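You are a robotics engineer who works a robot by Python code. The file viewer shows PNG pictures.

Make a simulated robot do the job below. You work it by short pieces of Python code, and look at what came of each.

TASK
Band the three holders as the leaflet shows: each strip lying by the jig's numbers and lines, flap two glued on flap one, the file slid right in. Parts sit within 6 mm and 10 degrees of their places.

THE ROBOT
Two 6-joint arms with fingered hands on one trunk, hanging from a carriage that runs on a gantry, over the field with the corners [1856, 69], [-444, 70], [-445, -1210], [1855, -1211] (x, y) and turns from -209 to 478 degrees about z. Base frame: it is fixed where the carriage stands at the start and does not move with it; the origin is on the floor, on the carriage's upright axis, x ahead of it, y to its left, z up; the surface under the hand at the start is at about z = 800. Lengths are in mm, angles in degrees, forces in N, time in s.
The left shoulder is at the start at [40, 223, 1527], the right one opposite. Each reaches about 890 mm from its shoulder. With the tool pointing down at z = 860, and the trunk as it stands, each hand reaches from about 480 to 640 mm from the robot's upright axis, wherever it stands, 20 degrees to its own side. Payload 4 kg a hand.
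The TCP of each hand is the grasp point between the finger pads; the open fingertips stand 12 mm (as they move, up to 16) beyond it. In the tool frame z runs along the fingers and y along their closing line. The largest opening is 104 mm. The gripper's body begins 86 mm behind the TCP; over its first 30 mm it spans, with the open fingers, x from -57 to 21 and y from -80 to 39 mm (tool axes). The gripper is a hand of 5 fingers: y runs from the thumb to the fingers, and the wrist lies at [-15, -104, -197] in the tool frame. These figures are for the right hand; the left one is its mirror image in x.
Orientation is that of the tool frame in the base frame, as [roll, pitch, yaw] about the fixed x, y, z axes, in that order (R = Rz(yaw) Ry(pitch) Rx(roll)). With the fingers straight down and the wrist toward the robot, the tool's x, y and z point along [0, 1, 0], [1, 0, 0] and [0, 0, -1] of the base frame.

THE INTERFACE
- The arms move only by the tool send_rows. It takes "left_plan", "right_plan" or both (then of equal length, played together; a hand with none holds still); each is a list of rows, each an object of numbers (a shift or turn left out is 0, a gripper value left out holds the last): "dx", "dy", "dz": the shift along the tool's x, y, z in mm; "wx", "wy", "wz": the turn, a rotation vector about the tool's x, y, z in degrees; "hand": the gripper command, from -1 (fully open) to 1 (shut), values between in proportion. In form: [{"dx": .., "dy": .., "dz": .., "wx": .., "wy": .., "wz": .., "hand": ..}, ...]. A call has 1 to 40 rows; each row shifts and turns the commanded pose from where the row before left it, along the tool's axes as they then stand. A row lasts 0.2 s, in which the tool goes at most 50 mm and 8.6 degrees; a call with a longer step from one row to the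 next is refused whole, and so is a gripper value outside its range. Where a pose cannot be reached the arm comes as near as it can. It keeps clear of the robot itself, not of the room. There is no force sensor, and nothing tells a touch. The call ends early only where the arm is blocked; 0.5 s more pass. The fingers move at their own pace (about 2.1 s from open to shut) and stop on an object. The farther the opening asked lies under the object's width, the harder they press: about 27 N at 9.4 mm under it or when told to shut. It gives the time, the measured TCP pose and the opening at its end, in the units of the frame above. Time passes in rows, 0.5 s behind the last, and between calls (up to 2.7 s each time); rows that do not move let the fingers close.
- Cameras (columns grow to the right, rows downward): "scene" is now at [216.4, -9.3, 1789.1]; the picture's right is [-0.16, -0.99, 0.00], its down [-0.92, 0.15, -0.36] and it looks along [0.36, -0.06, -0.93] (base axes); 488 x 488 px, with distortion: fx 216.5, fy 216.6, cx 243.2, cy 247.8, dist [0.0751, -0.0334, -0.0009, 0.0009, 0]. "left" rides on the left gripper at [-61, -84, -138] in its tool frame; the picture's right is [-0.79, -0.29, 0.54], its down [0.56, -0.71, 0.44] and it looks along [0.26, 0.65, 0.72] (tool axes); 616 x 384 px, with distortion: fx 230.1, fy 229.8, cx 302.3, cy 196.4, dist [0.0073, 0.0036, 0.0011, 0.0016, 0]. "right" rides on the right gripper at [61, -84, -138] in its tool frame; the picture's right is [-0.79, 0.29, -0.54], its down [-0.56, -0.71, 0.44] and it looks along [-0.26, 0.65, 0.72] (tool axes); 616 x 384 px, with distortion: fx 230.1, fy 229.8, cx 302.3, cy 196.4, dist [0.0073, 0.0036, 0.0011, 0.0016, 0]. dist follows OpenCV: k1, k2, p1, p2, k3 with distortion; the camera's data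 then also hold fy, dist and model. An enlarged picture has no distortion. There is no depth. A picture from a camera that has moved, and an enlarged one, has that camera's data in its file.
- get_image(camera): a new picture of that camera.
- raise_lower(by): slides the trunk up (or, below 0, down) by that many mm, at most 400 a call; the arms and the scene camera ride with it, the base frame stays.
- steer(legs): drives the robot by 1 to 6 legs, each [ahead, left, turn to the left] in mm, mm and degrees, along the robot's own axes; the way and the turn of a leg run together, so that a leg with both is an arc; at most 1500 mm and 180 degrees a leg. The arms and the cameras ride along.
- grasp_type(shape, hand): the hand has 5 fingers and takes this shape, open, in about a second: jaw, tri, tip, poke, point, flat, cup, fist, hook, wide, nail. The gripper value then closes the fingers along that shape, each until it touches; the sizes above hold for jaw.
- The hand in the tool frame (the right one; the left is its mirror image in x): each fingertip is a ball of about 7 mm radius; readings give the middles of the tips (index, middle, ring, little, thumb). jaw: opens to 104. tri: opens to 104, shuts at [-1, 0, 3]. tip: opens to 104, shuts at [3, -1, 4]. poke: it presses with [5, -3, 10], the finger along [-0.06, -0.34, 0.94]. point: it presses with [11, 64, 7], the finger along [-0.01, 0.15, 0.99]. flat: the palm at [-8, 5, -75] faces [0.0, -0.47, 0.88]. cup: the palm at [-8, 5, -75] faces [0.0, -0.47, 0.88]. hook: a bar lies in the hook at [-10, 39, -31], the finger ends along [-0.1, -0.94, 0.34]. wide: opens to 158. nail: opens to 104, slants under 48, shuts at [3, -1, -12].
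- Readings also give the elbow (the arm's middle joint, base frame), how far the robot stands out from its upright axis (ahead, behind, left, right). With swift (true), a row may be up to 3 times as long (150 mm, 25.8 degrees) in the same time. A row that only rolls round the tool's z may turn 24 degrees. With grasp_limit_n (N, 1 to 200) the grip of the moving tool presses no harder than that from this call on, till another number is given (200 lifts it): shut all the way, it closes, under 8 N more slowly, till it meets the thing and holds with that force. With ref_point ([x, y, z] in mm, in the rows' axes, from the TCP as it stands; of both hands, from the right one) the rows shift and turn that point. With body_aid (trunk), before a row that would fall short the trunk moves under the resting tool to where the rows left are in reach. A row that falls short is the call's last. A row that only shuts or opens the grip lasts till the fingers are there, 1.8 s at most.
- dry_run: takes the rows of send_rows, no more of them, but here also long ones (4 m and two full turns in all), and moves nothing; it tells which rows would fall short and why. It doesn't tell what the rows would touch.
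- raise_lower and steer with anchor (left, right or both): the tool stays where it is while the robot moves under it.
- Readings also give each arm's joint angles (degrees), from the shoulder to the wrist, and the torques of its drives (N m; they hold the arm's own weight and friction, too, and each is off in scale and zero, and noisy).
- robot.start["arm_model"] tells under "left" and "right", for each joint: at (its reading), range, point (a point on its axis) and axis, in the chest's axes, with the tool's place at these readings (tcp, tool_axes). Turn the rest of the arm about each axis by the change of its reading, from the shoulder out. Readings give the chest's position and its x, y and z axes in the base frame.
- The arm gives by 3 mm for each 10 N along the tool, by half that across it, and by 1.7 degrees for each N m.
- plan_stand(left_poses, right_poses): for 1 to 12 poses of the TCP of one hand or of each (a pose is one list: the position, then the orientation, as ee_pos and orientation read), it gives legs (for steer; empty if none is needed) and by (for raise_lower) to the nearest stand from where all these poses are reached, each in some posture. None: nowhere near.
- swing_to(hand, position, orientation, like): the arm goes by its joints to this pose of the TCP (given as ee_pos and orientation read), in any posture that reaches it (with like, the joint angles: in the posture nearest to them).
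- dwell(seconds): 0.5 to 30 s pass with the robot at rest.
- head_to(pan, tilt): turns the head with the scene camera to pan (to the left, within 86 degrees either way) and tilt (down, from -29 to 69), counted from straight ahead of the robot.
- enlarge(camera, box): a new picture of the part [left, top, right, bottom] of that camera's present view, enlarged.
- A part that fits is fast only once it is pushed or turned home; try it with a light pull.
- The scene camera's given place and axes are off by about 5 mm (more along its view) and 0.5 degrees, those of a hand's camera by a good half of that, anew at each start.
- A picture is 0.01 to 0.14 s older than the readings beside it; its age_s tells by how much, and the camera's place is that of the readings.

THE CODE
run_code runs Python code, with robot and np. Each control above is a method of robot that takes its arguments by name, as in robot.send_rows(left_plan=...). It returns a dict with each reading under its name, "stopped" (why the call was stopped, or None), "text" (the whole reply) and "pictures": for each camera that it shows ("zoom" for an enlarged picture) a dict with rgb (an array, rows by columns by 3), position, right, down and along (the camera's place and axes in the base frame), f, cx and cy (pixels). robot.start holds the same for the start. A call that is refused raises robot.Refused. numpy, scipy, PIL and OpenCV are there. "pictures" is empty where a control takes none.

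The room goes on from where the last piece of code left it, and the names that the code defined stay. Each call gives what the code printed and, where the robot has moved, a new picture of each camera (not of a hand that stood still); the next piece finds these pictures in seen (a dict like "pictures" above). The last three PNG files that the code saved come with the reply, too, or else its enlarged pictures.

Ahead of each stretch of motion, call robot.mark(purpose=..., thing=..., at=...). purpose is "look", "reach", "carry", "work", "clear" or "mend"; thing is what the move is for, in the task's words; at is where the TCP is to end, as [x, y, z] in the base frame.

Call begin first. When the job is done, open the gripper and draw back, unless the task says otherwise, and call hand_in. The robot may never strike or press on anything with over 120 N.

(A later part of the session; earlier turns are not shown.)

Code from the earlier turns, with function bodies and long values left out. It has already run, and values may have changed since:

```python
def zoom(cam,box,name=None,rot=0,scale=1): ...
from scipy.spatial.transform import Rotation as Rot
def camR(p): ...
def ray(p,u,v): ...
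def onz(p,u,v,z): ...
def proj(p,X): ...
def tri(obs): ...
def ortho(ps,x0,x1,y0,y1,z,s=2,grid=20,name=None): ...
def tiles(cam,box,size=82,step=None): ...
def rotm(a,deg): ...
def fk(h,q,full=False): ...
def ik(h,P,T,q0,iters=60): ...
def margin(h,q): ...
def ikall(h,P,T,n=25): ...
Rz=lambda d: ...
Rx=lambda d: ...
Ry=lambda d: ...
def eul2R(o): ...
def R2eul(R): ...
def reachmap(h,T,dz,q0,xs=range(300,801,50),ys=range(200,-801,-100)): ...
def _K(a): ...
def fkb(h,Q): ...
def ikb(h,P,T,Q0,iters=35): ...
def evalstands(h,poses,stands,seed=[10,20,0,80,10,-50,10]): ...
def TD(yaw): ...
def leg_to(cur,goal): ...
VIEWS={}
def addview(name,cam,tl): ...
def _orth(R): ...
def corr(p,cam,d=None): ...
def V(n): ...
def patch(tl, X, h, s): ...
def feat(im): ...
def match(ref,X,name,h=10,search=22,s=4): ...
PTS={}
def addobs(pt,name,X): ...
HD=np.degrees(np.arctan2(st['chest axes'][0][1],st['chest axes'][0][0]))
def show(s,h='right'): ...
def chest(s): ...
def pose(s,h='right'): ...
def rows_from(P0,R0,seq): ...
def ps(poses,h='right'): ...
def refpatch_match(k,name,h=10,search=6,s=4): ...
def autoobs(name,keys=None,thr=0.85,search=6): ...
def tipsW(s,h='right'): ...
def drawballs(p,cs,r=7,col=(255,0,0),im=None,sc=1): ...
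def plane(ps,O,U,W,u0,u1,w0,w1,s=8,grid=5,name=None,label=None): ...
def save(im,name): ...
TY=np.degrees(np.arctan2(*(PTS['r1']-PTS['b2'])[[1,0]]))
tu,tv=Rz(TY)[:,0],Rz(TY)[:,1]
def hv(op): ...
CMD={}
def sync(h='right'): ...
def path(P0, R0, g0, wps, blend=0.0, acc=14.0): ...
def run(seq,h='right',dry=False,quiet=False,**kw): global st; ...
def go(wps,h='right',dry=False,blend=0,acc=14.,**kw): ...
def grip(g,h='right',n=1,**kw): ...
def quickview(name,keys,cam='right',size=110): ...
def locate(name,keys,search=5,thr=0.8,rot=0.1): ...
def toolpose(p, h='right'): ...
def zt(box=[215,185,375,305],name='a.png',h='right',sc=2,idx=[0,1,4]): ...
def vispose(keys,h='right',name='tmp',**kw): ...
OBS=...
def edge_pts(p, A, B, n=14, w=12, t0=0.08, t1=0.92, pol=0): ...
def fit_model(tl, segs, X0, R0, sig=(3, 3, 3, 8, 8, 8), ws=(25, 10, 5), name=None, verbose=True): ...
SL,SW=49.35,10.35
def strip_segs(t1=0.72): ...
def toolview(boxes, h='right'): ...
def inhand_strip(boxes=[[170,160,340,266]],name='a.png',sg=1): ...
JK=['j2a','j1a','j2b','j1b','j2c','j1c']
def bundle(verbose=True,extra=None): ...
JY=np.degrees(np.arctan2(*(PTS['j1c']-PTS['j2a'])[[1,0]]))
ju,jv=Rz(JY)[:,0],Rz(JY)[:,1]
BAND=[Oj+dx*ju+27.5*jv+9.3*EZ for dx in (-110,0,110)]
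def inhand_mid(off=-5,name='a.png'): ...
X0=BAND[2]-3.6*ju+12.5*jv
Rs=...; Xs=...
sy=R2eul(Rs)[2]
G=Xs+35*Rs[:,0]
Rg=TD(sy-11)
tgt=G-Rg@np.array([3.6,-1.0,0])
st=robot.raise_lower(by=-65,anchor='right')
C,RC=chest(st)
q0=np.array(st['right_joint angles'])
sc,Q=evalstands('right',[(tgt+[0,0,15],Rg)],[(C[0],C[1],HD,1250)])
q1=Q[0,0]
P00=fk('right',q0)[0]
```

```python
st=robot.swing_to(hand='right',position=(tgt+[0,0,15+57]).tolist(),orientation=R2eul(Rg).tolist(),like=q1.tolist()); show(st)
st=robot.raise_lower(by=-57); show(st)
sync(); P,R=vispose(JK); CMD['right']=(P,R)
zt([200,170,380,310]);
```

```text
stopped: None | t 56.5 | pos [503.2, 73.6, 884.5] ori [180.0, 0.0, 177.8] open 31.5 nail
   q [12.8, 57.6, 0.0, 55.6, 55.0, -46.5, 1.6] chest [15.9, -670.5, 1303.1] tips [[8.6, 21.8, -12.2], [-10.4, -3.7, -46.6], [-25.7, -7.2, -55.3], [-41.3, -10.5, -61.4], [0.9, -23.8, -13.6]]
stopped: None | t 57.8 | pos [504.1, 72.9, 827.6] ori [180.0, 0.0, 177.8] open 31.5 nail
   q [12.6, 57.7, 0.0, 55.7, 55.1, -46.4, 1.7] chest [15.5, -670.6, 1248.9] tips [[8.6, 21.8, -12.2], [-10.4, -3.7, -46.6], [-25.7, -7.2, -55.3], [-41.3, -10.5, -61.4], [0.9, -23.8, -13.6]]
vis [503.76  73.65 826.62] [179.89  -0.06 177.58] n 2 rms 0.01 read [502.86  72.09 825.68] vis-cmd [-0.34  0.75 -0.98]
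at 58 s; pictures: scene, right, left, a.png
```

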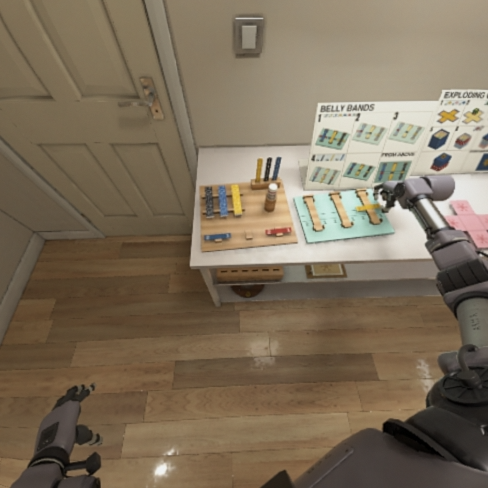

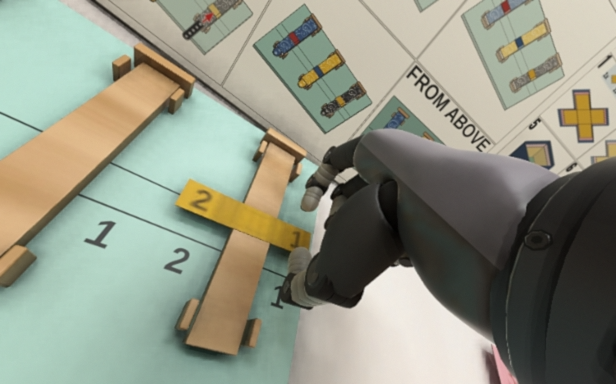

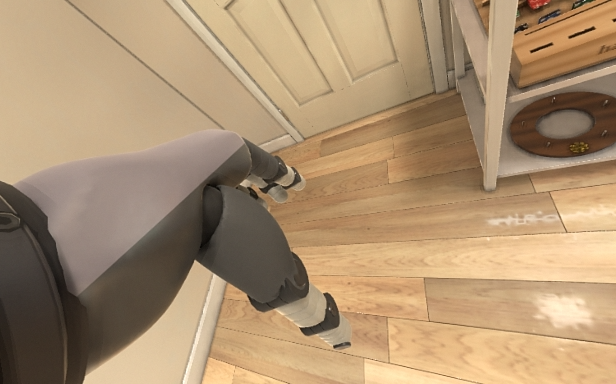

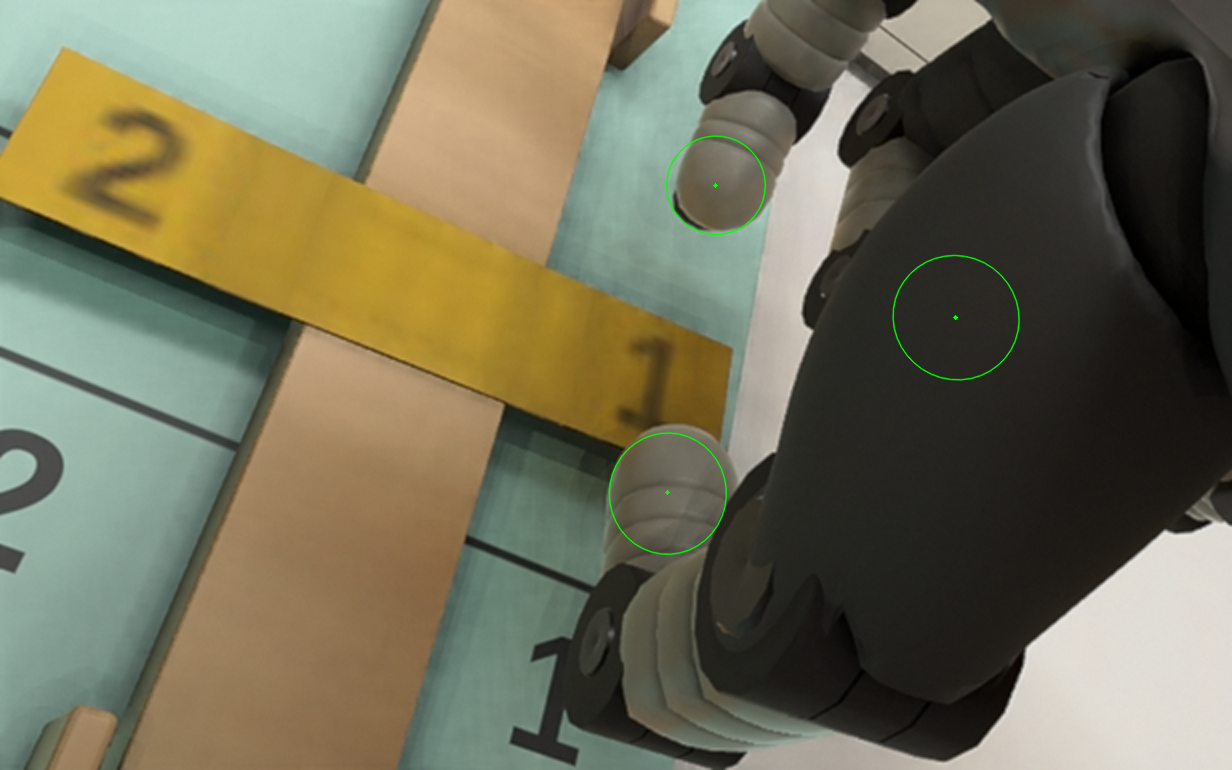

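```python
def predict(seq,h='right'):
    C,RC=chest(st); q=np.array(st[h+'_joint angles']); out=[]
    for it in seq:
        Q,en,mg=ikb(h,(RC.T@(np.array(it[0])-C))[None],(RC.T@it[1])[None],q,iters=15); q=Q[0]; out.append(np.r_[q,en[0]])
    return np.array(out)
_run0=run
def run(seq,h='right',dry=False,quiet=False,check=True,**kw):
    if check:
        Q=predict(seq,h)
        if dry: print('q min',np.round(Q.min(0)),'max',np.round(Q.max(0)))
        if not dry and (Q[:,3].min()<41 or Q[:,7].max()>1): raise RuntimeError('reach: min %s max %s'%(np.round(Q.min(0)),np.round(Q.max(0))))
    return _run0(seq,h,dry,quiet,**kw)
def worldview(boxes,cam='right',name='tmp2',like='tmp'):
    addview(name,cam,[zoom(cam,b) for b in boxes])
    if cam!='scene': VIEWS[name]['d']=VIEWS[like]['d']
    return V(name)
def boxfor(X,size=170,cam='right'):
    p0=corr(robot.get_image(camera=cam)['pictures'][cam],cam); H,W=p0['rgb'].shape[:2]; u,v=proj(p0,X)[0]; sh=size*H/W
    l=int(np.clip(u-size/2,0,W-size)); t=int(np.clip(v-sh/2,0,H-sh)); return [l,t,l+size,int(t+sh)]
def world_strip(X0,R0,sig=(2,2,0.5,1,1,3),name=None):
    return fit_model(worldview([boxfor(X0,180)]),strip_segs(),X0,R0,sig=sig,ws=(20,10,5),name=name)
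Xs,Rs=world_strip(Xs,Rz(JY+2.5)); print(Rz(JY).T@(Xs-BAND[2]))
sy=R2eul(Rs)[2]; G=Xs+35*Rs[:,0]; Rg=TD(sy-11)
tgt=G-Rg@np.array([3.6,-1.5,0]); tgt[2]=822.2+2.3-12.5
go([dict(p=tgt,R=Rg,v=6)],quiet=True)
P,R=vispose(JK)
grip(1.0,grasp_limit_n=1.5)
P,R=vispose(JK)
Xh,Rh=inhand_strip(name='b.png'); print('grip pt',Xh+35*Rh[:,0],'world',Rz(JY).T@(P+R@Xh-BAND[2]),R2eul(Rz(JY).T@R@Rh))
zt([200,170,380,310]);
```

```text
fit [466.28  66.19 823.94] eul [0.84 0.15 7.75] n 54 median err 0.05 inl 0.96
[-3.78 11.07  1.67]
vis [505.36  71.37 811.51] [180.    -0.11 177.07] n 2 rms 0.02 read [506.16  70.16 809.97] vis-cmd [ 0.72 -0.83 -0.49]
stopped: None | t 60.0 | pos [505.2, 71.6, 812.2] ori [179.9, -0.1, 177.2] open 14.3 nail
   q [13.8, 56.1, 0.0, 53.0, 54.4, -45.1, 0.1] chest [15.4, -670.7, 1249.0] tips [[7.1, 12.4, -11.5], [-10.4, -3.3, -47.6], [-26.2, -6.9, -57.0], [-42.6, -9.5, -62.9], [1.3, -18.2, -12.3]]
   rows 1 meas-cmd [ 0.56 -0.6   0.2 ] rot [0.11 0.09 0.45]
vis [505.34  71.84 811.46] [179.98  -0.11 177.07] n 2 rms 0.01 read [505.86  70.3  810.  ] vis-cmd [ 0.7  -0.36 -0.54]
fit [ 37.51  -9.87 -16.08] eul [-179.71   -8.7   171.91] n 50 median err 0.08 inl 0.96
grip pt [  3.26  -5.   -10.78] world [-2.88  8.67  5.34] [ 0.33  8.8  -0.27]
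at 60 s; pictures: scene, right, b.png, a.png
```

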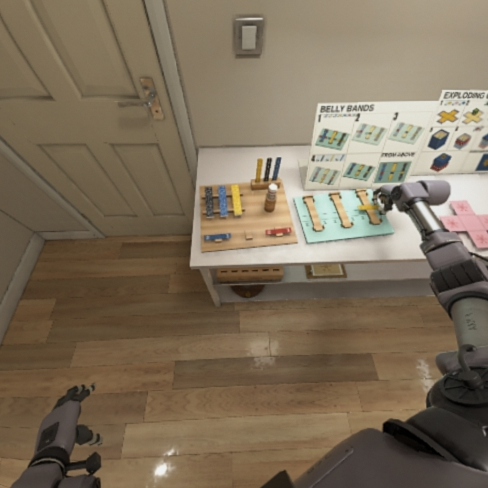

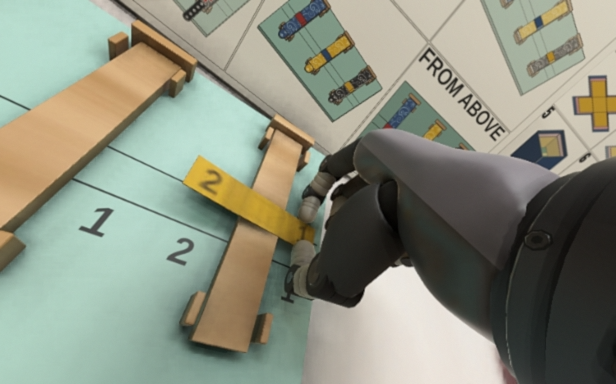

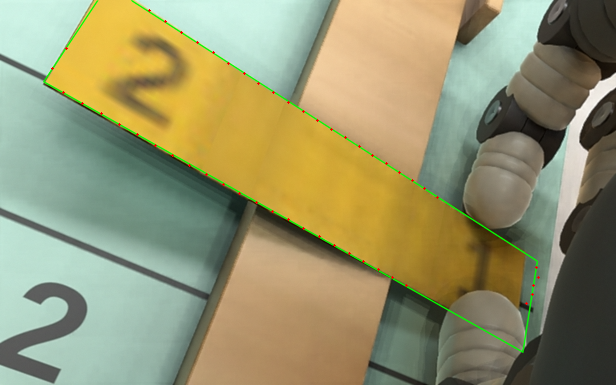

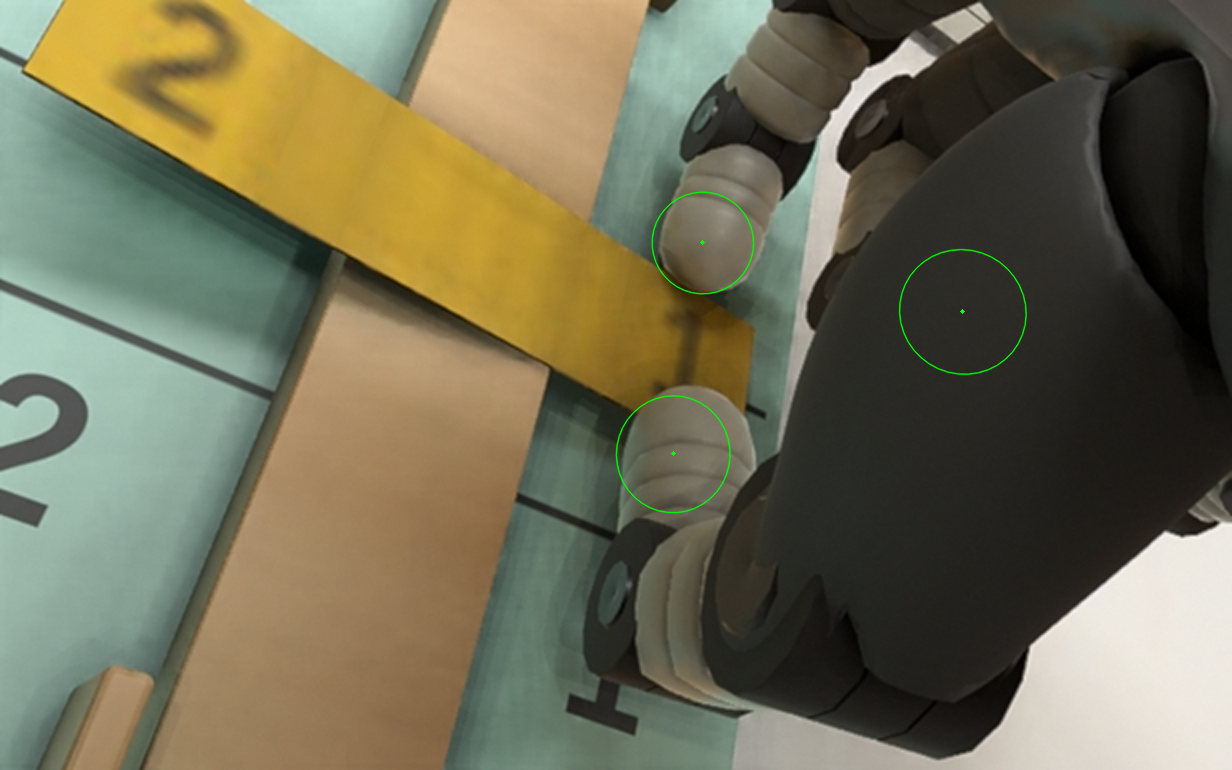

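```python
def inhand_strip(boxes=[[165,145,345,257]],name='a.png',init=None):
    tl=toolview(boxes)
    best=None
    for pit in ([0,5,10,-5] if init is None else [0]):
        Rn=np.diag([-1,1,-1.])@Rz(11)@Ry(pit); X0=np.array([3.6,-2.5,-7.5])-35*Rn[:,0]
        if init is not None: X0,Rn=init
        X,R=fit_model(tl,strip_segs(),X0,Rn,sig=(2,2,1.5,5,5,5),verbose=False,ws=(22,12,6))
        # score
        sc=0
        for sg in strip_segs():
            A,B=X+R@np.array(sg[0],float),X+R@np.array(sg[1],float); t=sg[2:] if len(sg)>2 else (0.08,0.92)
            a,b=proj(tl[0],[A,B]); d=(b-a)/np.linalg.norm(b-a)
            e=[abs(d[0]*(u-a)[1]-d[1]*(u-a)[0]) for u in edge_pts(tl[0],A,B,n=12,w=15,t0=t[0],t1=t[1])]
            sc+=np.sum(np.array(e)<1.2)
        if best is None or sc>best[0]: best=(sc,X,R)
    return fit_model(tl,strip_segs(),best[1],best[2],sig=(2,2,2,5,5,5),name=name,ws=(5,))
Xh,Rh=inhand_strip(); print('grip pt',Xh+35*Rh[:,0],'world',Rz(JY).T@(P+R@Xh-BAND[2]),R2eul(Rz(JY).T@R@Rh))
```

```text
fit [ 38.14  -9.87 -16.02] eul [-179.26  -11.85  169.75] n 54 median err 0.05 inl 1.00
grip pt [ 4.43 -3.78 -8.83] world [-3.5   8.76  5.28] [ 0.77 11.95  1.89]
at 60 s; pictures: a.png
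```

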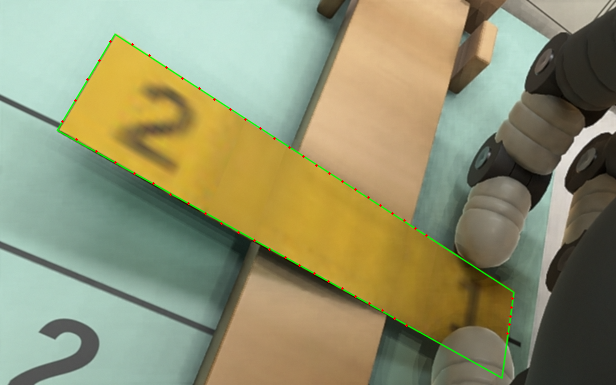

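```python
SL,SW=49.8,10.48
Xh,Rh=inhand_strip(init=(Xh,Rh),name=None)
def rel(P,R,X0=None,i=2):
    return Rz(JY).T@(P+R@Xh-BAND[i]),R2eul(Rz(JY).T@R@Rh)
print(rel(P,R))
Rt=Rz(JY)@Ry(1.0)@Rh.T; Pt=BAND[2]+[0,0,0.8]-Rt@Xh
off=P-CMD['right'][0]; print(Pt,R2eul(Rt),off)
robot.mark(purpose='carry',thing='yellow strip',at=Pt.tolist())
go([dict(p=Pt-off*0.5,R=Rt,v=3,w=3)],quiet=True)
P,R=vispose(JK); Xh,Rh=inhand_strip(init=(Xh,Rh)); print(rel(P,R),st['right_opening'],st['right_fingertips'])
```

```text
fit [ 37.9   -9.15 -14.93] eul [-179.64  -11.84  169.78] n 54 median err 0.05 inl 1.00
(array([-3.16,  9.44,  4.19]), array([ 0.4 , 11.95,  1.87]))
[511.74  61.64 815.72] [178.41  10.73 175.1 ] [ 0.7  -0.36 -0.54]
vis [512.89  61.06 816.66] [178.55  10.65 175.09] n 3 rms 0.02 read [511.6   60.33 816.44] vis-cmd [ 1.51 -0.77  0.67]
fit [ 37.55 -10.23 -14.72] eul [-178.83  -12.15  168.56] n 54 median err 0.05 inl 1.00
(array([ 1.3 , -1.78,  1.65]), array([0.47, 1.42, 1.14])) 14.0 [[7.1, 12.4, -11.5], [-9.5, -3.1, -50.4], [-26.7, -7.0, -57.2], [-42.5, -9.9, -64.0], [0.1, -18.2, -12.6]]
at 62 s; pictures: scene, right, a.png
```

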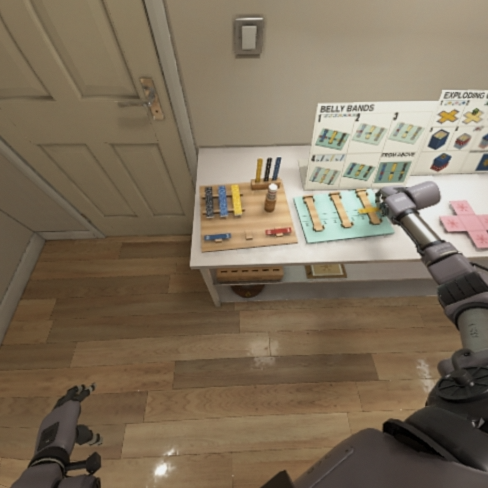

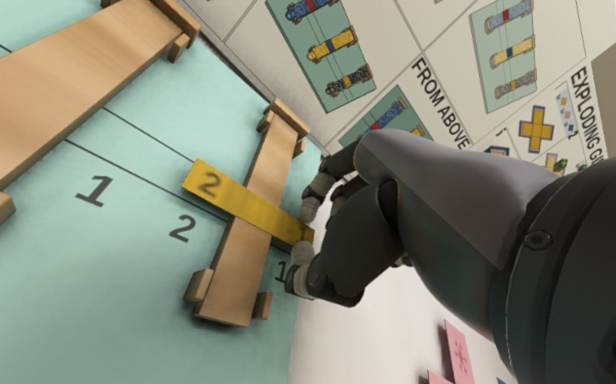

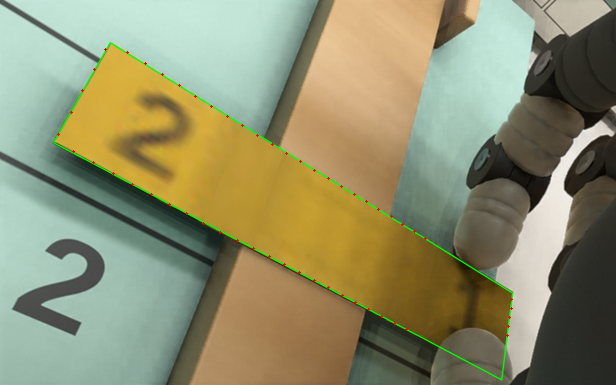

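```python
def corr_move(P,R,Xh,Rh,Xt,Rt_,gain=1.0,h='right'):
    # new command that takes the held part from where it is seen to (Xt,Rt_)
    Rn=Rt_@Rh.T; Pn=np.array(Xt)-Rn@Xh
    dR=Rot.from_rotvec(gain*Rot.from_matrix(Rn@R.T).as_rotvec()).as_matrix()
    return CMD[h][0]+gain*(Pn-P), dR@CMD[h][1]
Pn,Rn=corr_move(P,R,Xh,Rh,BAND[2]+[0,-0.3,0.6],Rz(JY)@Ry(1.0))
go([dict(p=Pn,R=Rn,v=2,w=2)],quiet=True)
P,R=vispose(JK); Xh,Rh=inhand_strip(init=(Xh,Rh),name=None); print(rel(P,R))
robot.mark(purpose='clear',thing='yellow strip',at=(Pn+[0,0,25]).tolist())
run([(*CMD['right'],hv(o)) for o in [18,23,28,33]])
Xs,Rs=world_strip(BAND[2],Rz(JY),name='a.png'); print(Rz(JY).T@(Xs-BAND[2]),R2eul(Rz(JY).T@Rs))
```

```text
vis [510.52  62.46 815.47] [178.97  11.14 174.19] n 2 rms 0.00 read [510.33  61.99 816.49] vis-cmd [0.4  0.14 0.25]
fit [ 36.97 -10.76 -17.22] eul [-179.39  -15.19  168.58] n 54 median err 0.06 inl 1.00
(array([-1.06,  0.03,  2.76]), array([-0.59,  4.07,  0.07]))
stopped: None | t 64.1 | pos [511.3, 62.4, 816.8] ori [179.1, 11.2, 174.5] open 32.7 nail
   q [6.4, 55.0, 0.0, 62.6, 34.0, -46.0, 17.2] chest [15.4, -670.7, 1249.0] tips [[8.7, 23.3, -10.8], [-9.8, -3.0, -46.9], [-26.4, -7.3, -54.8], [-42.2, -10.0, -61.8], [-0.5, -24.2, -13.3]]
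   rows 4 meas-cmd [1.18 0.08 1.58] rot [-0.3   0.07  0.4 ]
fit [470.11  56.37 822.59] eul [0.2  0.47 5.65] n 54 median err 0.04 inl 1.00
[-0.9   0.93  0.32] [0.2  0.47 0.21]
at 64 s; pictures: scene, right, a.png
```

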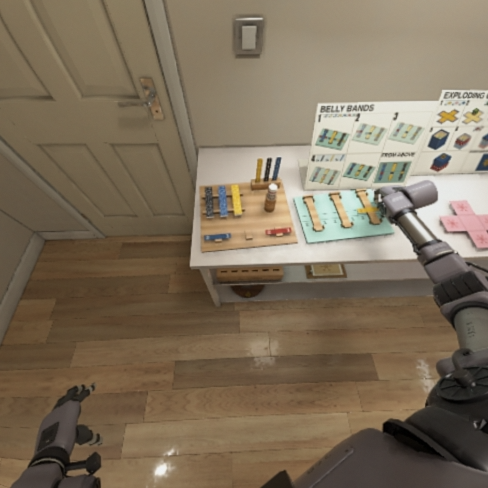

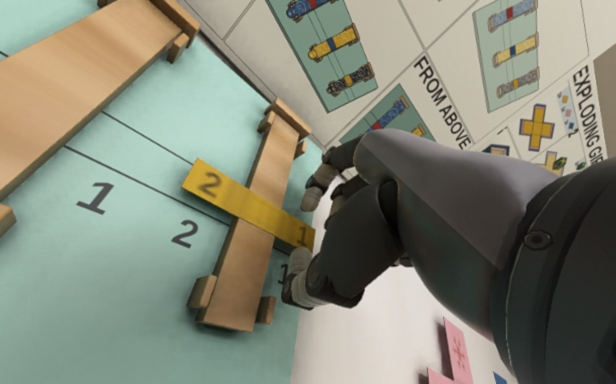

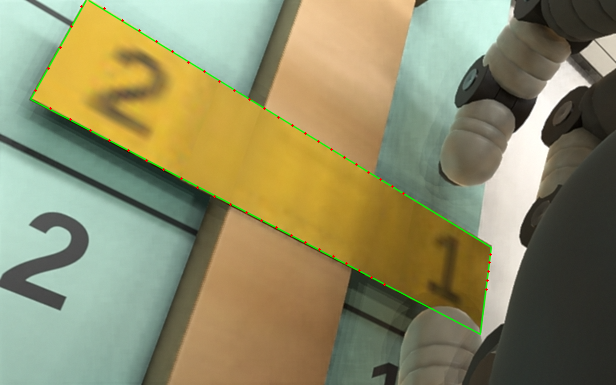

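```python
X0=(PTS['r1']+PTS['r2'])/2; G=X0+35*tu; Rg=TD(TY-11)
tgt=G-Rg@np.array([3.6,-2.0,0]); tgt[2]=813.3
robot.mark(purpose='reach',thing='red strip',at=tgt.tolist())
p0=CMD['right'][0]
go([dict(p=p0+[3,0,36],v=20),dict(p=tgt+[25,5,42],R=Rg,v=45),dict(p=tgt+[0,0,16],v=20)],blend=20)
def dropobs(keys):
    global OBS
    for k in keys: PTS.pop(k,None)
    OBS={o:v for o,v in OBS.items() if o[0] not in keys}
KEYS=['r2','b1','hy_c','hb_c','hy_s','hk_c','j2a']
P,R=vispose(KEYS)
Xs,Rs=fit_model(worldview([boxfor(X0,180)]),[((-SL,SW,0),(SL,SW,0),0.03,0.72),((-SL,-SW,0),(SL,-SW,0),0.03,0.65),((-SL,-SW,0),(-SL,SW,0))],X0,Rz(TY),sig=(2,2,0.5,1,1,3),name='a.png'); print(X0)
```

```text
stopped: None | t 67.3 | pos [143.1, -26.1, 827.8] ori [179.9, 0.0, 173.3] open 33.0 nail
   q [8.9, 15.5, 0.0, 101.6, -5.6, -79.8, 35.4] chest [15.4, -670.9, 1249.0] tips [[8.7, 23.3, -10.8], [-9.8, -3.0, -46.9], [-26.4, -7.3, -54.8], [-42.2, -10.0, -61.8], [-0.5, -24.2, -13.3]]
   rows 14 meas-cmd [-0.42 -3.05 -1.5 ] rot [ 0.1  -0.01  0.18]
vis [144.45 -26.16 828.01] [179.92  -0.06 173.36] n 2 rms 0.01 read [143.01 -26.75 827.24] vis-cmd [ 0.93 -3.11 -1.29]
fit [104.89 -27.   821.26] eul [ 0.94 -0.24  4.15] n 47 median err 0.06 inl 1.00
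[104.8  -27.12 821.11]
at 67 s; pictures: scene, right, a.png
```

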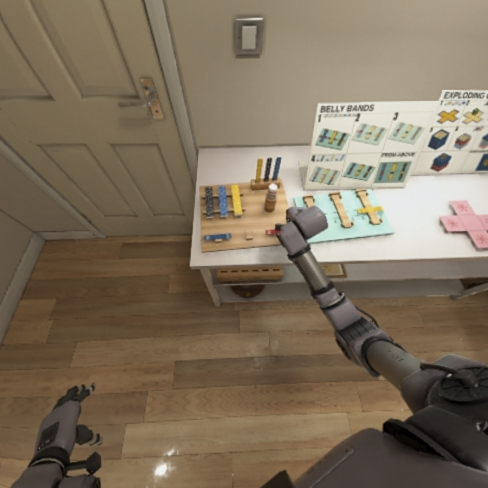

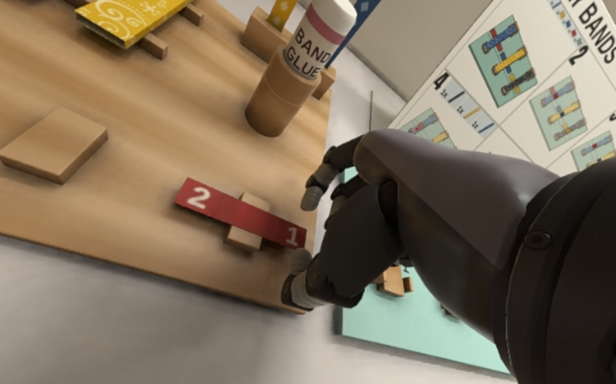

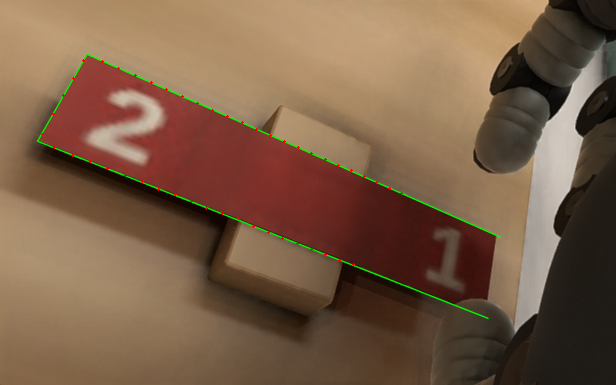

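```python
def recmd(P,R,h='right',k=1.0): CMD[h]=(CMD[h][0]+k*(P-CMD[h][0]),R)
recmd(P,R)
G=Xs+35*Rs[:,0]; tgt=G-Rg@np.array([3.6,-2.0,0]); tgt[2]=813.4
go([dict(p=tgt,R=Rg,v=6,g=hv(29))],quiet=True)
P,R=vispose(KEYS)
if np.abs(P-tgt)[2]>1.0: 
    recmd(P,R); go([dict(p=tgt,R=Rg,v=3)],quiet=True); P,R=vispose(KEYS)
grip(1.0,grasp_limit_n=1.5)
robot.mark(purpose='carry',thing='red strip',at=(BAND[0]+35*ju).tolist())
go([dict(p=CMD['right'][0]+[0,0,18],v=8)])
Xh,Rh=inhand_strip(); print('grip pt',Xh+35*Rh[:,0],R2eul(CMD['right'][1]@Rh))
```

```text
vis [144.44 -23.03 815.09] [179.83  -0.13 173.21] n 1 rms 0.00 read [144.43 -23.36 814.91] vis-cmd [ 0.83 -0.12  1.69]
vis [144.04 -21.94 812.72] [-179.57   -0.12  172.83] n 1 rms 0.00 read [143.48 -22.47 812.44] vis-cmd [ 0.43  0.98 -0.68]
stopped: None | t 70.3 | pos [144.3, -22.3, 814.5] ori [-179.6, 0.1, 172.9] open 10.9 nail
   q [9.3, 15.0, 0.0, 98.5, -6.0, -77.6, 35.9] chest [15.4, -670.7, 1249.0] tips [[6.3, 9.2, -12.1], [-9.8, -4.7, -49.0], [-25.7, -7.6, -58.1], [-42.0, -10.2, -63.2], [-0.5, -15.9, -12.0]]
   rows 1 meas-cmd [0.69 0.61 1.1 ] rot [-0.41 -0.05 -0.22]
stopped: None | t 71.5 | pos [142.3, -22.4, 832.0] ori [-179.6, 0.1, 172.9] open 0.0 nail
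   q [10.2, 15.3, 0.0, 100.8, -5.6, -80.7, 35.4] chest [15.4, -670.7, 1248.9] tips [[5.7, 3.5, -12.4], [-9.8, -4.7, -49.0], [-25.7, -7.6, -58.1], [-41.6, -10.3, -64.3], [1.4, -7.9, -13.7]]
   rows 3 meas-cmd [-1.31  0.51  0.6 ] rot [-0.41 -0.05 -0.22]
fit [ 37.34  -7.96 -10.02] eul [147.35  -3.4  165.94] n 34 median err 0.03 inl 0.97
grip pt [ 3.45  0.53 -7.94] [-32.65   3.4    7.18]
at 71 s; pictures: scene, right, a.png
```

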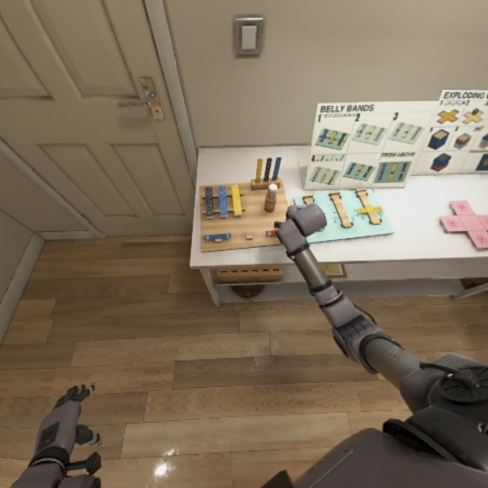

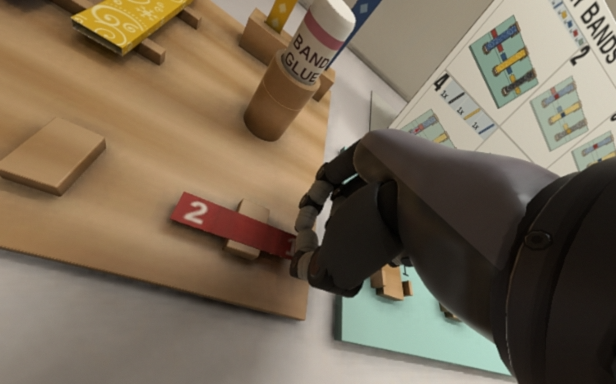

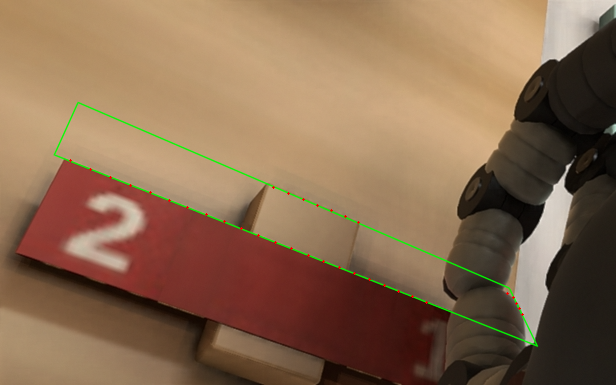

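```python
dropobs(['r1','r2'])
KEYS=['b1','hy_c','hb_c','hy_s','hk_c','j2a','j1a']
addview('tmp','right',[zoom('right',[130,20,400,188])]); 
addview('R9','right',tiles('right',[130,20,430,330],size=150))
o=V('R9')[0]['position']
plane(V('R9'),X0,tu,tv,-70,70,-35,140,s=6,name='a.png')
zt([255,195,358,260],'b.png',idx=[]);
```

```text
at 71 s; pictures: a.png, b.png
```

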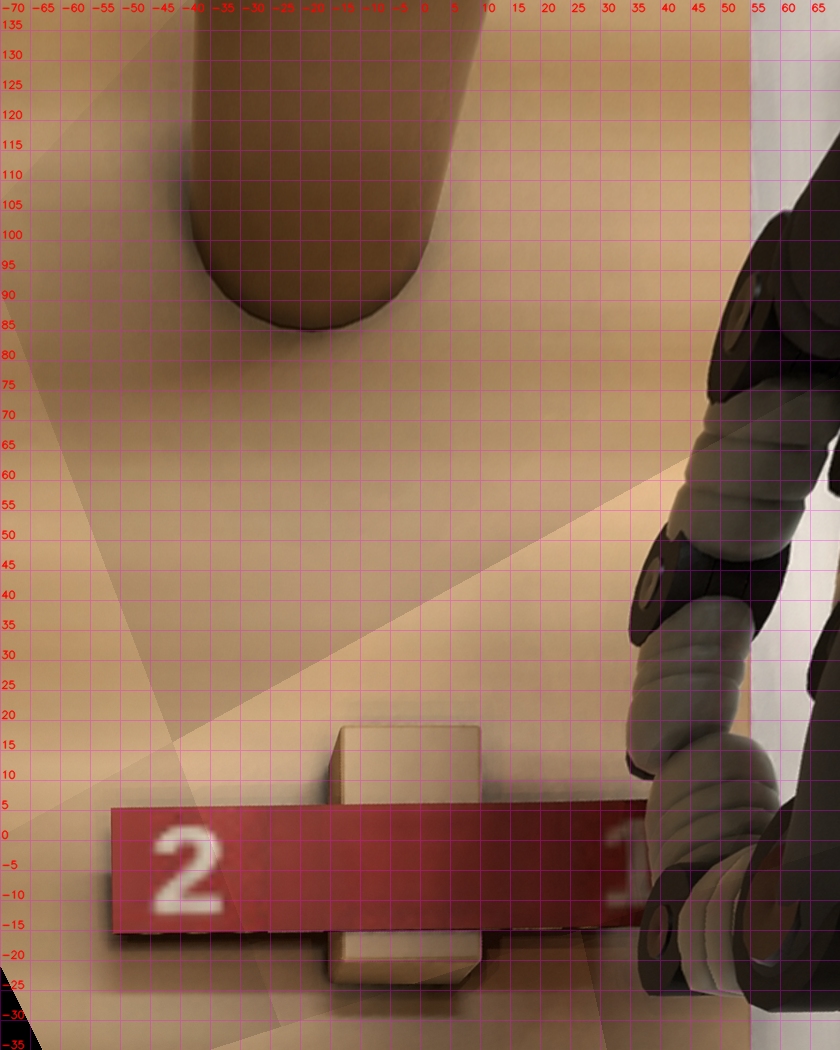

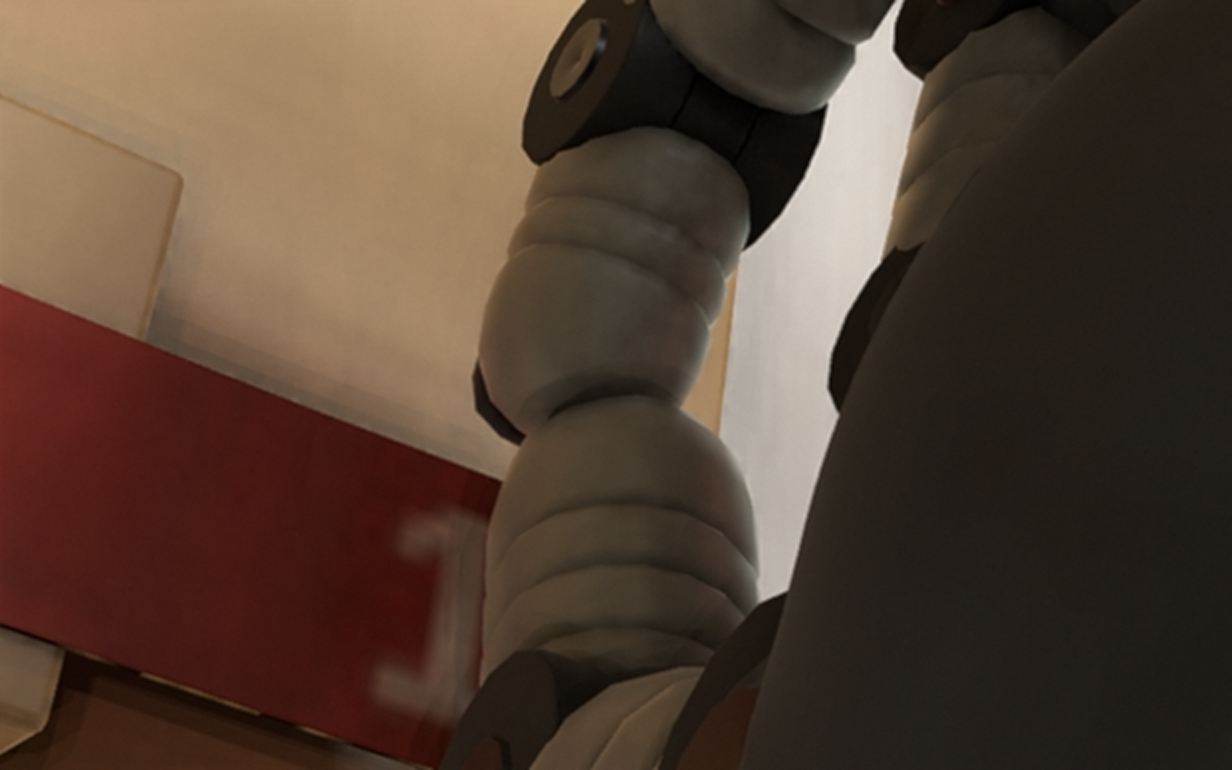

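```python
Xs=X0-1.5*tu-4.5*tv; sy=TY+0.9
G=Xs+35*Rz(sy)[:,0]; Rg=TD(sy-11)
tgt=G-Rg@np.array([3.6,-2.5,0]); tgt[2]=811.0
robot.mark(purpose='mend',thing='red strip',at=tgt.tolist())
grip(hv(31),quiet=True)
go([dict(p=tgt+[0,0,8],R=Rg,v=6),dict(p=tgt,v=5)],quiet=True)
def pre_strip(z=-10,name='a.png'):
    tl=toolview([[165,150,345,262]]); Rn=np.diag([-1,1,-1.])@Rz(11); X0=np.array([3.6,-2.5,z])-35*Rn[:,0]
    X,R=fit_model(tl,strip_segs(),X0,Rn,sig=(3,3,3,1,1,3),name=name); print('grip pt',X+35*R[:,0]); return X,R
pre_strip(); show(st)
```

```text
fit [34.33 -7.11 -9.07] eul [-177.03    1.07  169.54] n 54 median err 0.05 inl 0.96
grip pt [-0.08 -0.76 -9.72]
stopped: None | t 73.6 | pos [140.2, -27.2, 810.8] ori [-179.6, 0.1, 173.9] open 29.8 nail
   q [8.6, 14.5, 0.0, 99.1, -6.1, -77.3, 35.1] chest [15.4, -670.8, 1249.0] tips [[8.0, 20.6, -12.3], [-9.6, -4.7, -46.8], [-26.0, -6.7, -55.0], [-42.7, -9.8, -61.9], [-1.1, -23.6, -13.3]]
at 74 s; pictures: scene, right, a.png
```

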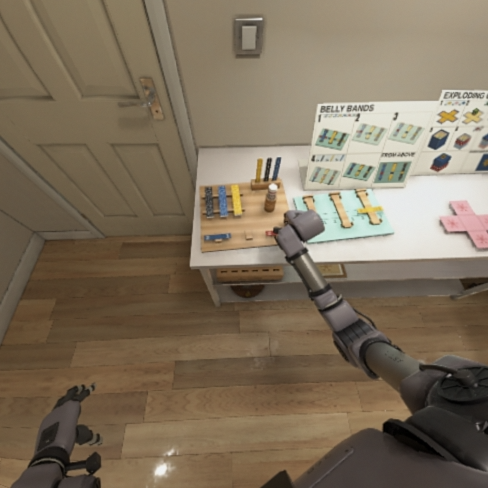

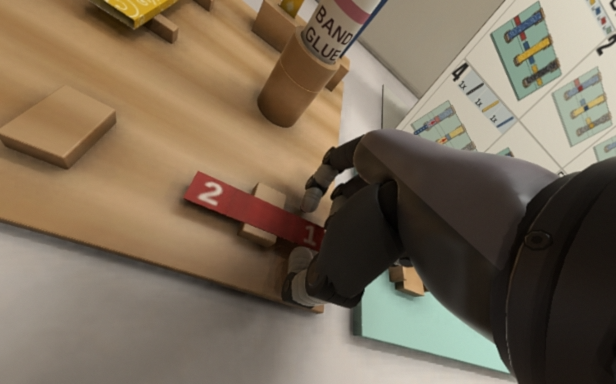

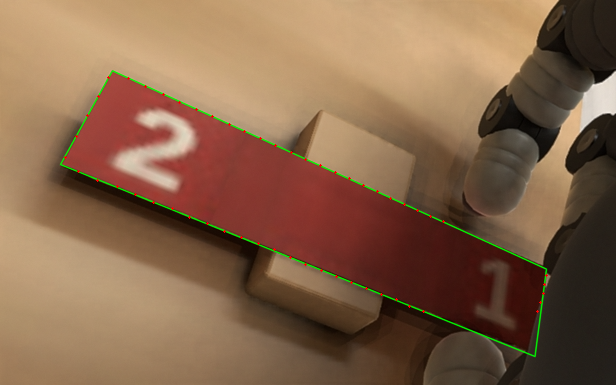

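```python
grip(1.0,grasp_limit_n=1.5)
Xh,Rh=inhand_strip(name='b.png'); print('grip pt',Xh+31.5*Rh[:,0],R2eul(CMD['right'][1]@Rh))
zt([255,195,358,260],'a.png',idx=[]);
```

```text
stopped: None | t 75.5 | pos [140.1, -26.9, 811.2] ori [-179.6, 0.1, 173.9] open 0.0 nail
   q [8.6, 14.5, 0.0, 99.2, -6.1, -77.3, 35.1] chest [15.4, -670.7, 1249.0] tips [[5.6, 2.5, -11.2], [-9.6, -4.7, -46.8], [-26.0, -6.7, -55.0], [-42.7, -9.8, -61.9], [0.3, -7.8, -12.7]]
   rows 1 meas-cmd [-2.24 -0.36  0.2 ] rot [-0.41 -0.06 -0.12]
Traceback (most recent call last):
  File "code59", line 3, in <module>
    Xh,Rh=inhand_strip(name='b.png'); print('grip pt',Xh+31.5*Rh[:,0],R2eul(CMD['right'][1]@Rh))
          ~~~~~~~~~~~~^^^^^^^^^^^^^^
  File "code52", line 8, in inhand_strip
    X,R=fit_model(tl,strip_segs(),X0,Rn,sig=(2,2,1.5,5,5,5),verbose=False,ws=(22,12,6))
        ~~~~~~~~~^^^^^^^^^^^^^^^^^^^^^^^^^^^^^^^^^^^^^^^^^^^^^^^^^^^^^^^^^^^^^^^^^^^^^^
  File "code37", line 30, in fit_model
    x=least_squares(res,x,loss='soft_l1',f_scale=3).x
      ~~~~~~~~~~~~~^^^^^^^^^^^^^^^^^^^^^^^^^^^^^^^^
  File "code37", line 28, in res
    X,R=T(x); A=AA@R.T+X; E=(BB-AA)@R.T; n=np.cross(D,E); n/=np.linalg.norm(n,axis=1)[:,None]
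                ~~^~~~
ValueError: matmul: Input operand 1 has a mismatch in its core dimension 0, with gufunc signature (n?,k),(k,m?)->(n?,m?) (size 3 is different from 0)
at 76 s; pictures: scene, right, 455_zoom.png
```

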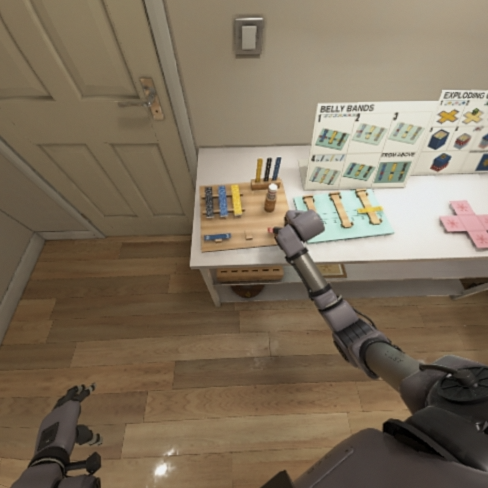

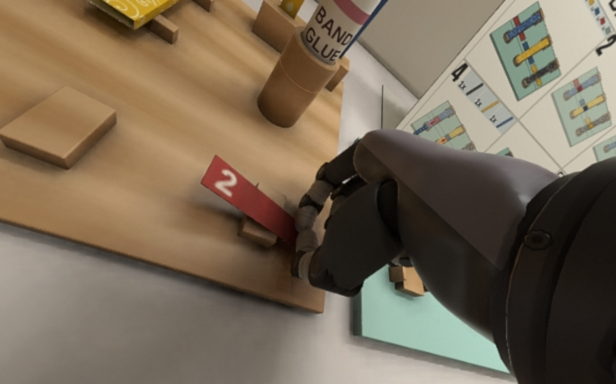

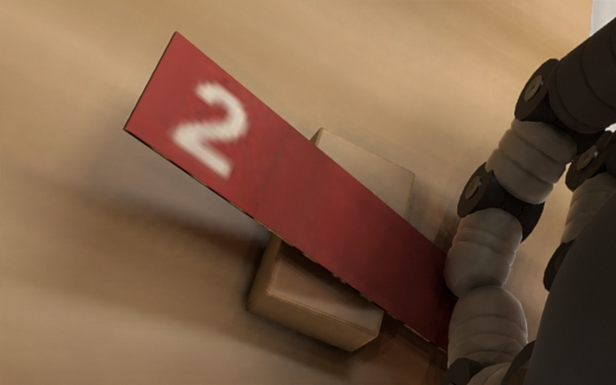

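```python
p0=CMD['right'][0]
go([dict(p=p0+[0,0,7],v=2.0)],quiet=True)
grip(hv(31),quiet=True)
Xh,Rh=pre_strip(z=-3); show(st)
```

```text
fit [33.68 -8.32 -3.19] eul [-178.2     0.05  170.11] n 54 median err 0.05 inl 1.00
grip pt [-0.8  -2.31 -3.22]
stopped: None | t 77.8 | pos [140.3, -25.7, 818.3] ori [-179.6, 0.1, 173.9] open 30.1 nail
   q [9.0, 14.7, 0.0, 99.9, -5.8, -78.5, 34.9] chest [15.4, -670.7, 1249.0] tips [[7.5, 22.2, -11.9], [-10.2, -4.4, -46.7], [-26.6, -6.7, -54.8], [-41.9, -10.2, -61.9], [0.6, -22.8, -12.7]]
at 78 s; pictures: scene, right, a.png
```

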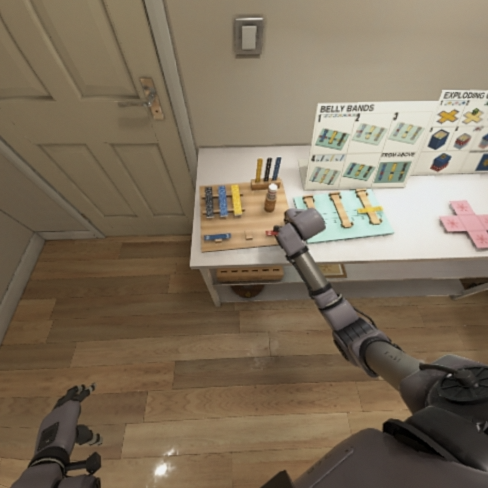

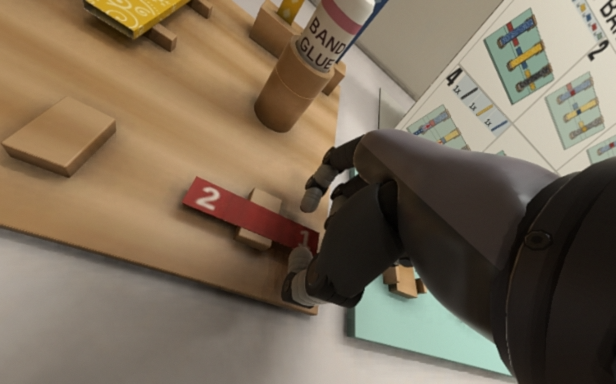

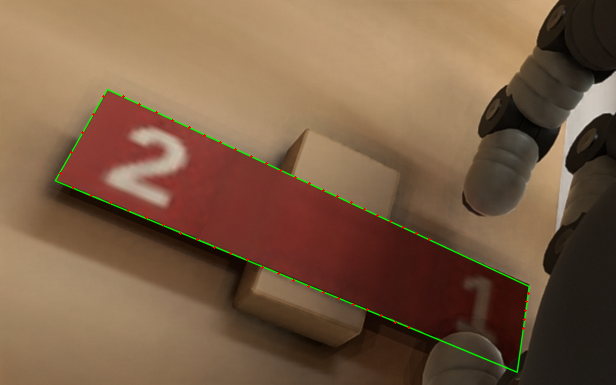

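```python
Pc,Rc=CMD['right']
PIN=np.array([4.0,-0.8,-12.4])
Gw=Pc+Rc@(Xh+33*Rh[:,0]); sy=R2eul(Rc@Rh)[2]
Rg=Rz(sy)@Rx(1.7)@Rz(-sy)@TD(sy-11)
# allow for the reading of the tilt
tgt=Gw-Rg@PIN; print(tgt,sy)
go([dict(p=tgt+[0,0,5],R=Rg,v=4),dict(p=tgt,v=3)])
def pre_strip(z=-12,name='a.png',gp=33):
    tl=toolview([[165,150,345,262]]); Rn=np.diag([-1,1,-1.])@Rz(11); X0=np.array([4,-1,z])-gp*Rn[:,0]
    X,R=fit_model(tl,strip_segs(),X0,Rn,sig=(3,3,3,3,3,3),name=name); t=(PIN-X)@R; print('pinch in strip frame',t,'tilt',R2eul(CMD['right'][1]@R)); return X,R
Xh,Rh=pre_strip()
```

```text
[144.94 -28.39 808.83] 3.9082538470615
stopped: None | t 78.7 | pos [142.9, -26.9, 809.1] ori [178.7, -0.1, 172.9] open 30.2 nail
   q [7.4, 14.2, 0.0, 99.5, -7.9, -75.4, 36.7] chest [15.4, -670.8, 1249.0] tips [[7.5, 22.2, -11.9], [-10.2, -4.4, -46.7], [-26.6, -6.7, -54.8], [-41.9, -10.2, -61.9], [0.6, -22.8, -12.7]]
   rows 3 meas-cmd [-2.04  1.49  0.27] rot [-0.39 -0.18 -0.01]
fit [ 36.81  -7.76 -11.47] eul [-179.83    0.15  169.3 ] n 54 median err 0.05 inl 1.00
pinch in strip frame [33.53  0.75  0.84] tilt [ 1.87 -0.14  3.6 ]
at 79 s; pictures: scene, right, a.png
```

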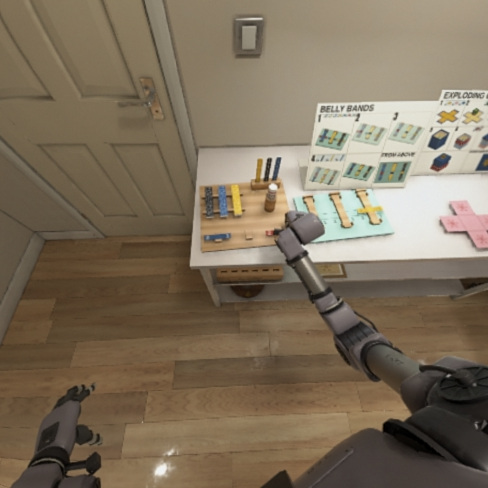

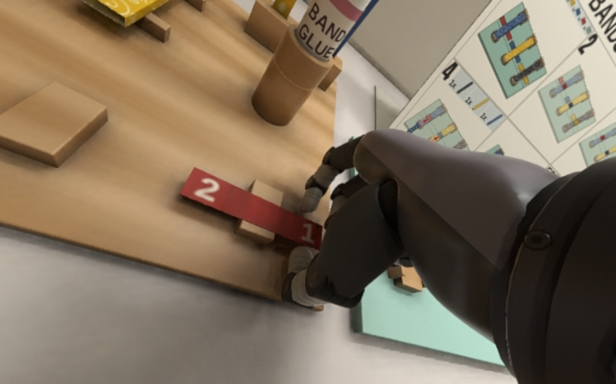

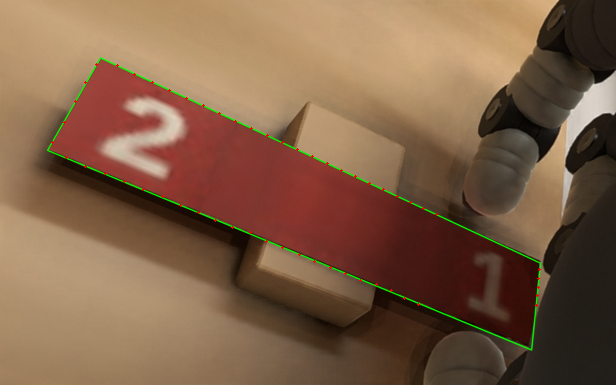

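```python
run([(*CMD['right'],hv(o)) for o in [26,22.5]],quiet=True,grasp_limit_n=1.5); print(st['right_opening'],st['right_fingertips'])
pre_strip(name=None)
run([(*CMD['right'],hv(o)) for o in [19]],quiet=True); print(st['right_opening'],st['right_fingertips'])
Xh,Rh=pre_strip(name='b.png')
zt([255,195,358,260],'a.png',idx=[]);
```

```text
23.3 [[6.6, 17.3, -12.0], [-10.9, -3.5, -48.0], [-25.8, -6.5, -56.9], [-42.2, -9.1, -62.7], [0.5, -19.0, -12.8]]
fit [ 36.67  -7.71 -11.98] eul [-179.91    0.02  169.23] n 54 median err 0.05 inl 1.00
pinch in strip frame [33.39  0.68  0.4 ] tilt [ 1.79 -0.01  3.68]
19.5 [[7.2, 15.8, -11.5], [-10.2, -4.0, -46.9], [-26.1, -6.8, -54.9], [-43.0, -10.2, -61.8], [0.4, -19.1, -13.4]]
fit [ 36.63  -7.7  -13.25] eul [177.25  -2.5  168.2 ] n 54 median err 0.05 inl 1.00
pinch in strip frame [33.35  0.06  0.62] tilt [-1.05  2.48  4.78]
at 81 s; pictures: scene, right, b.png, a.png
```

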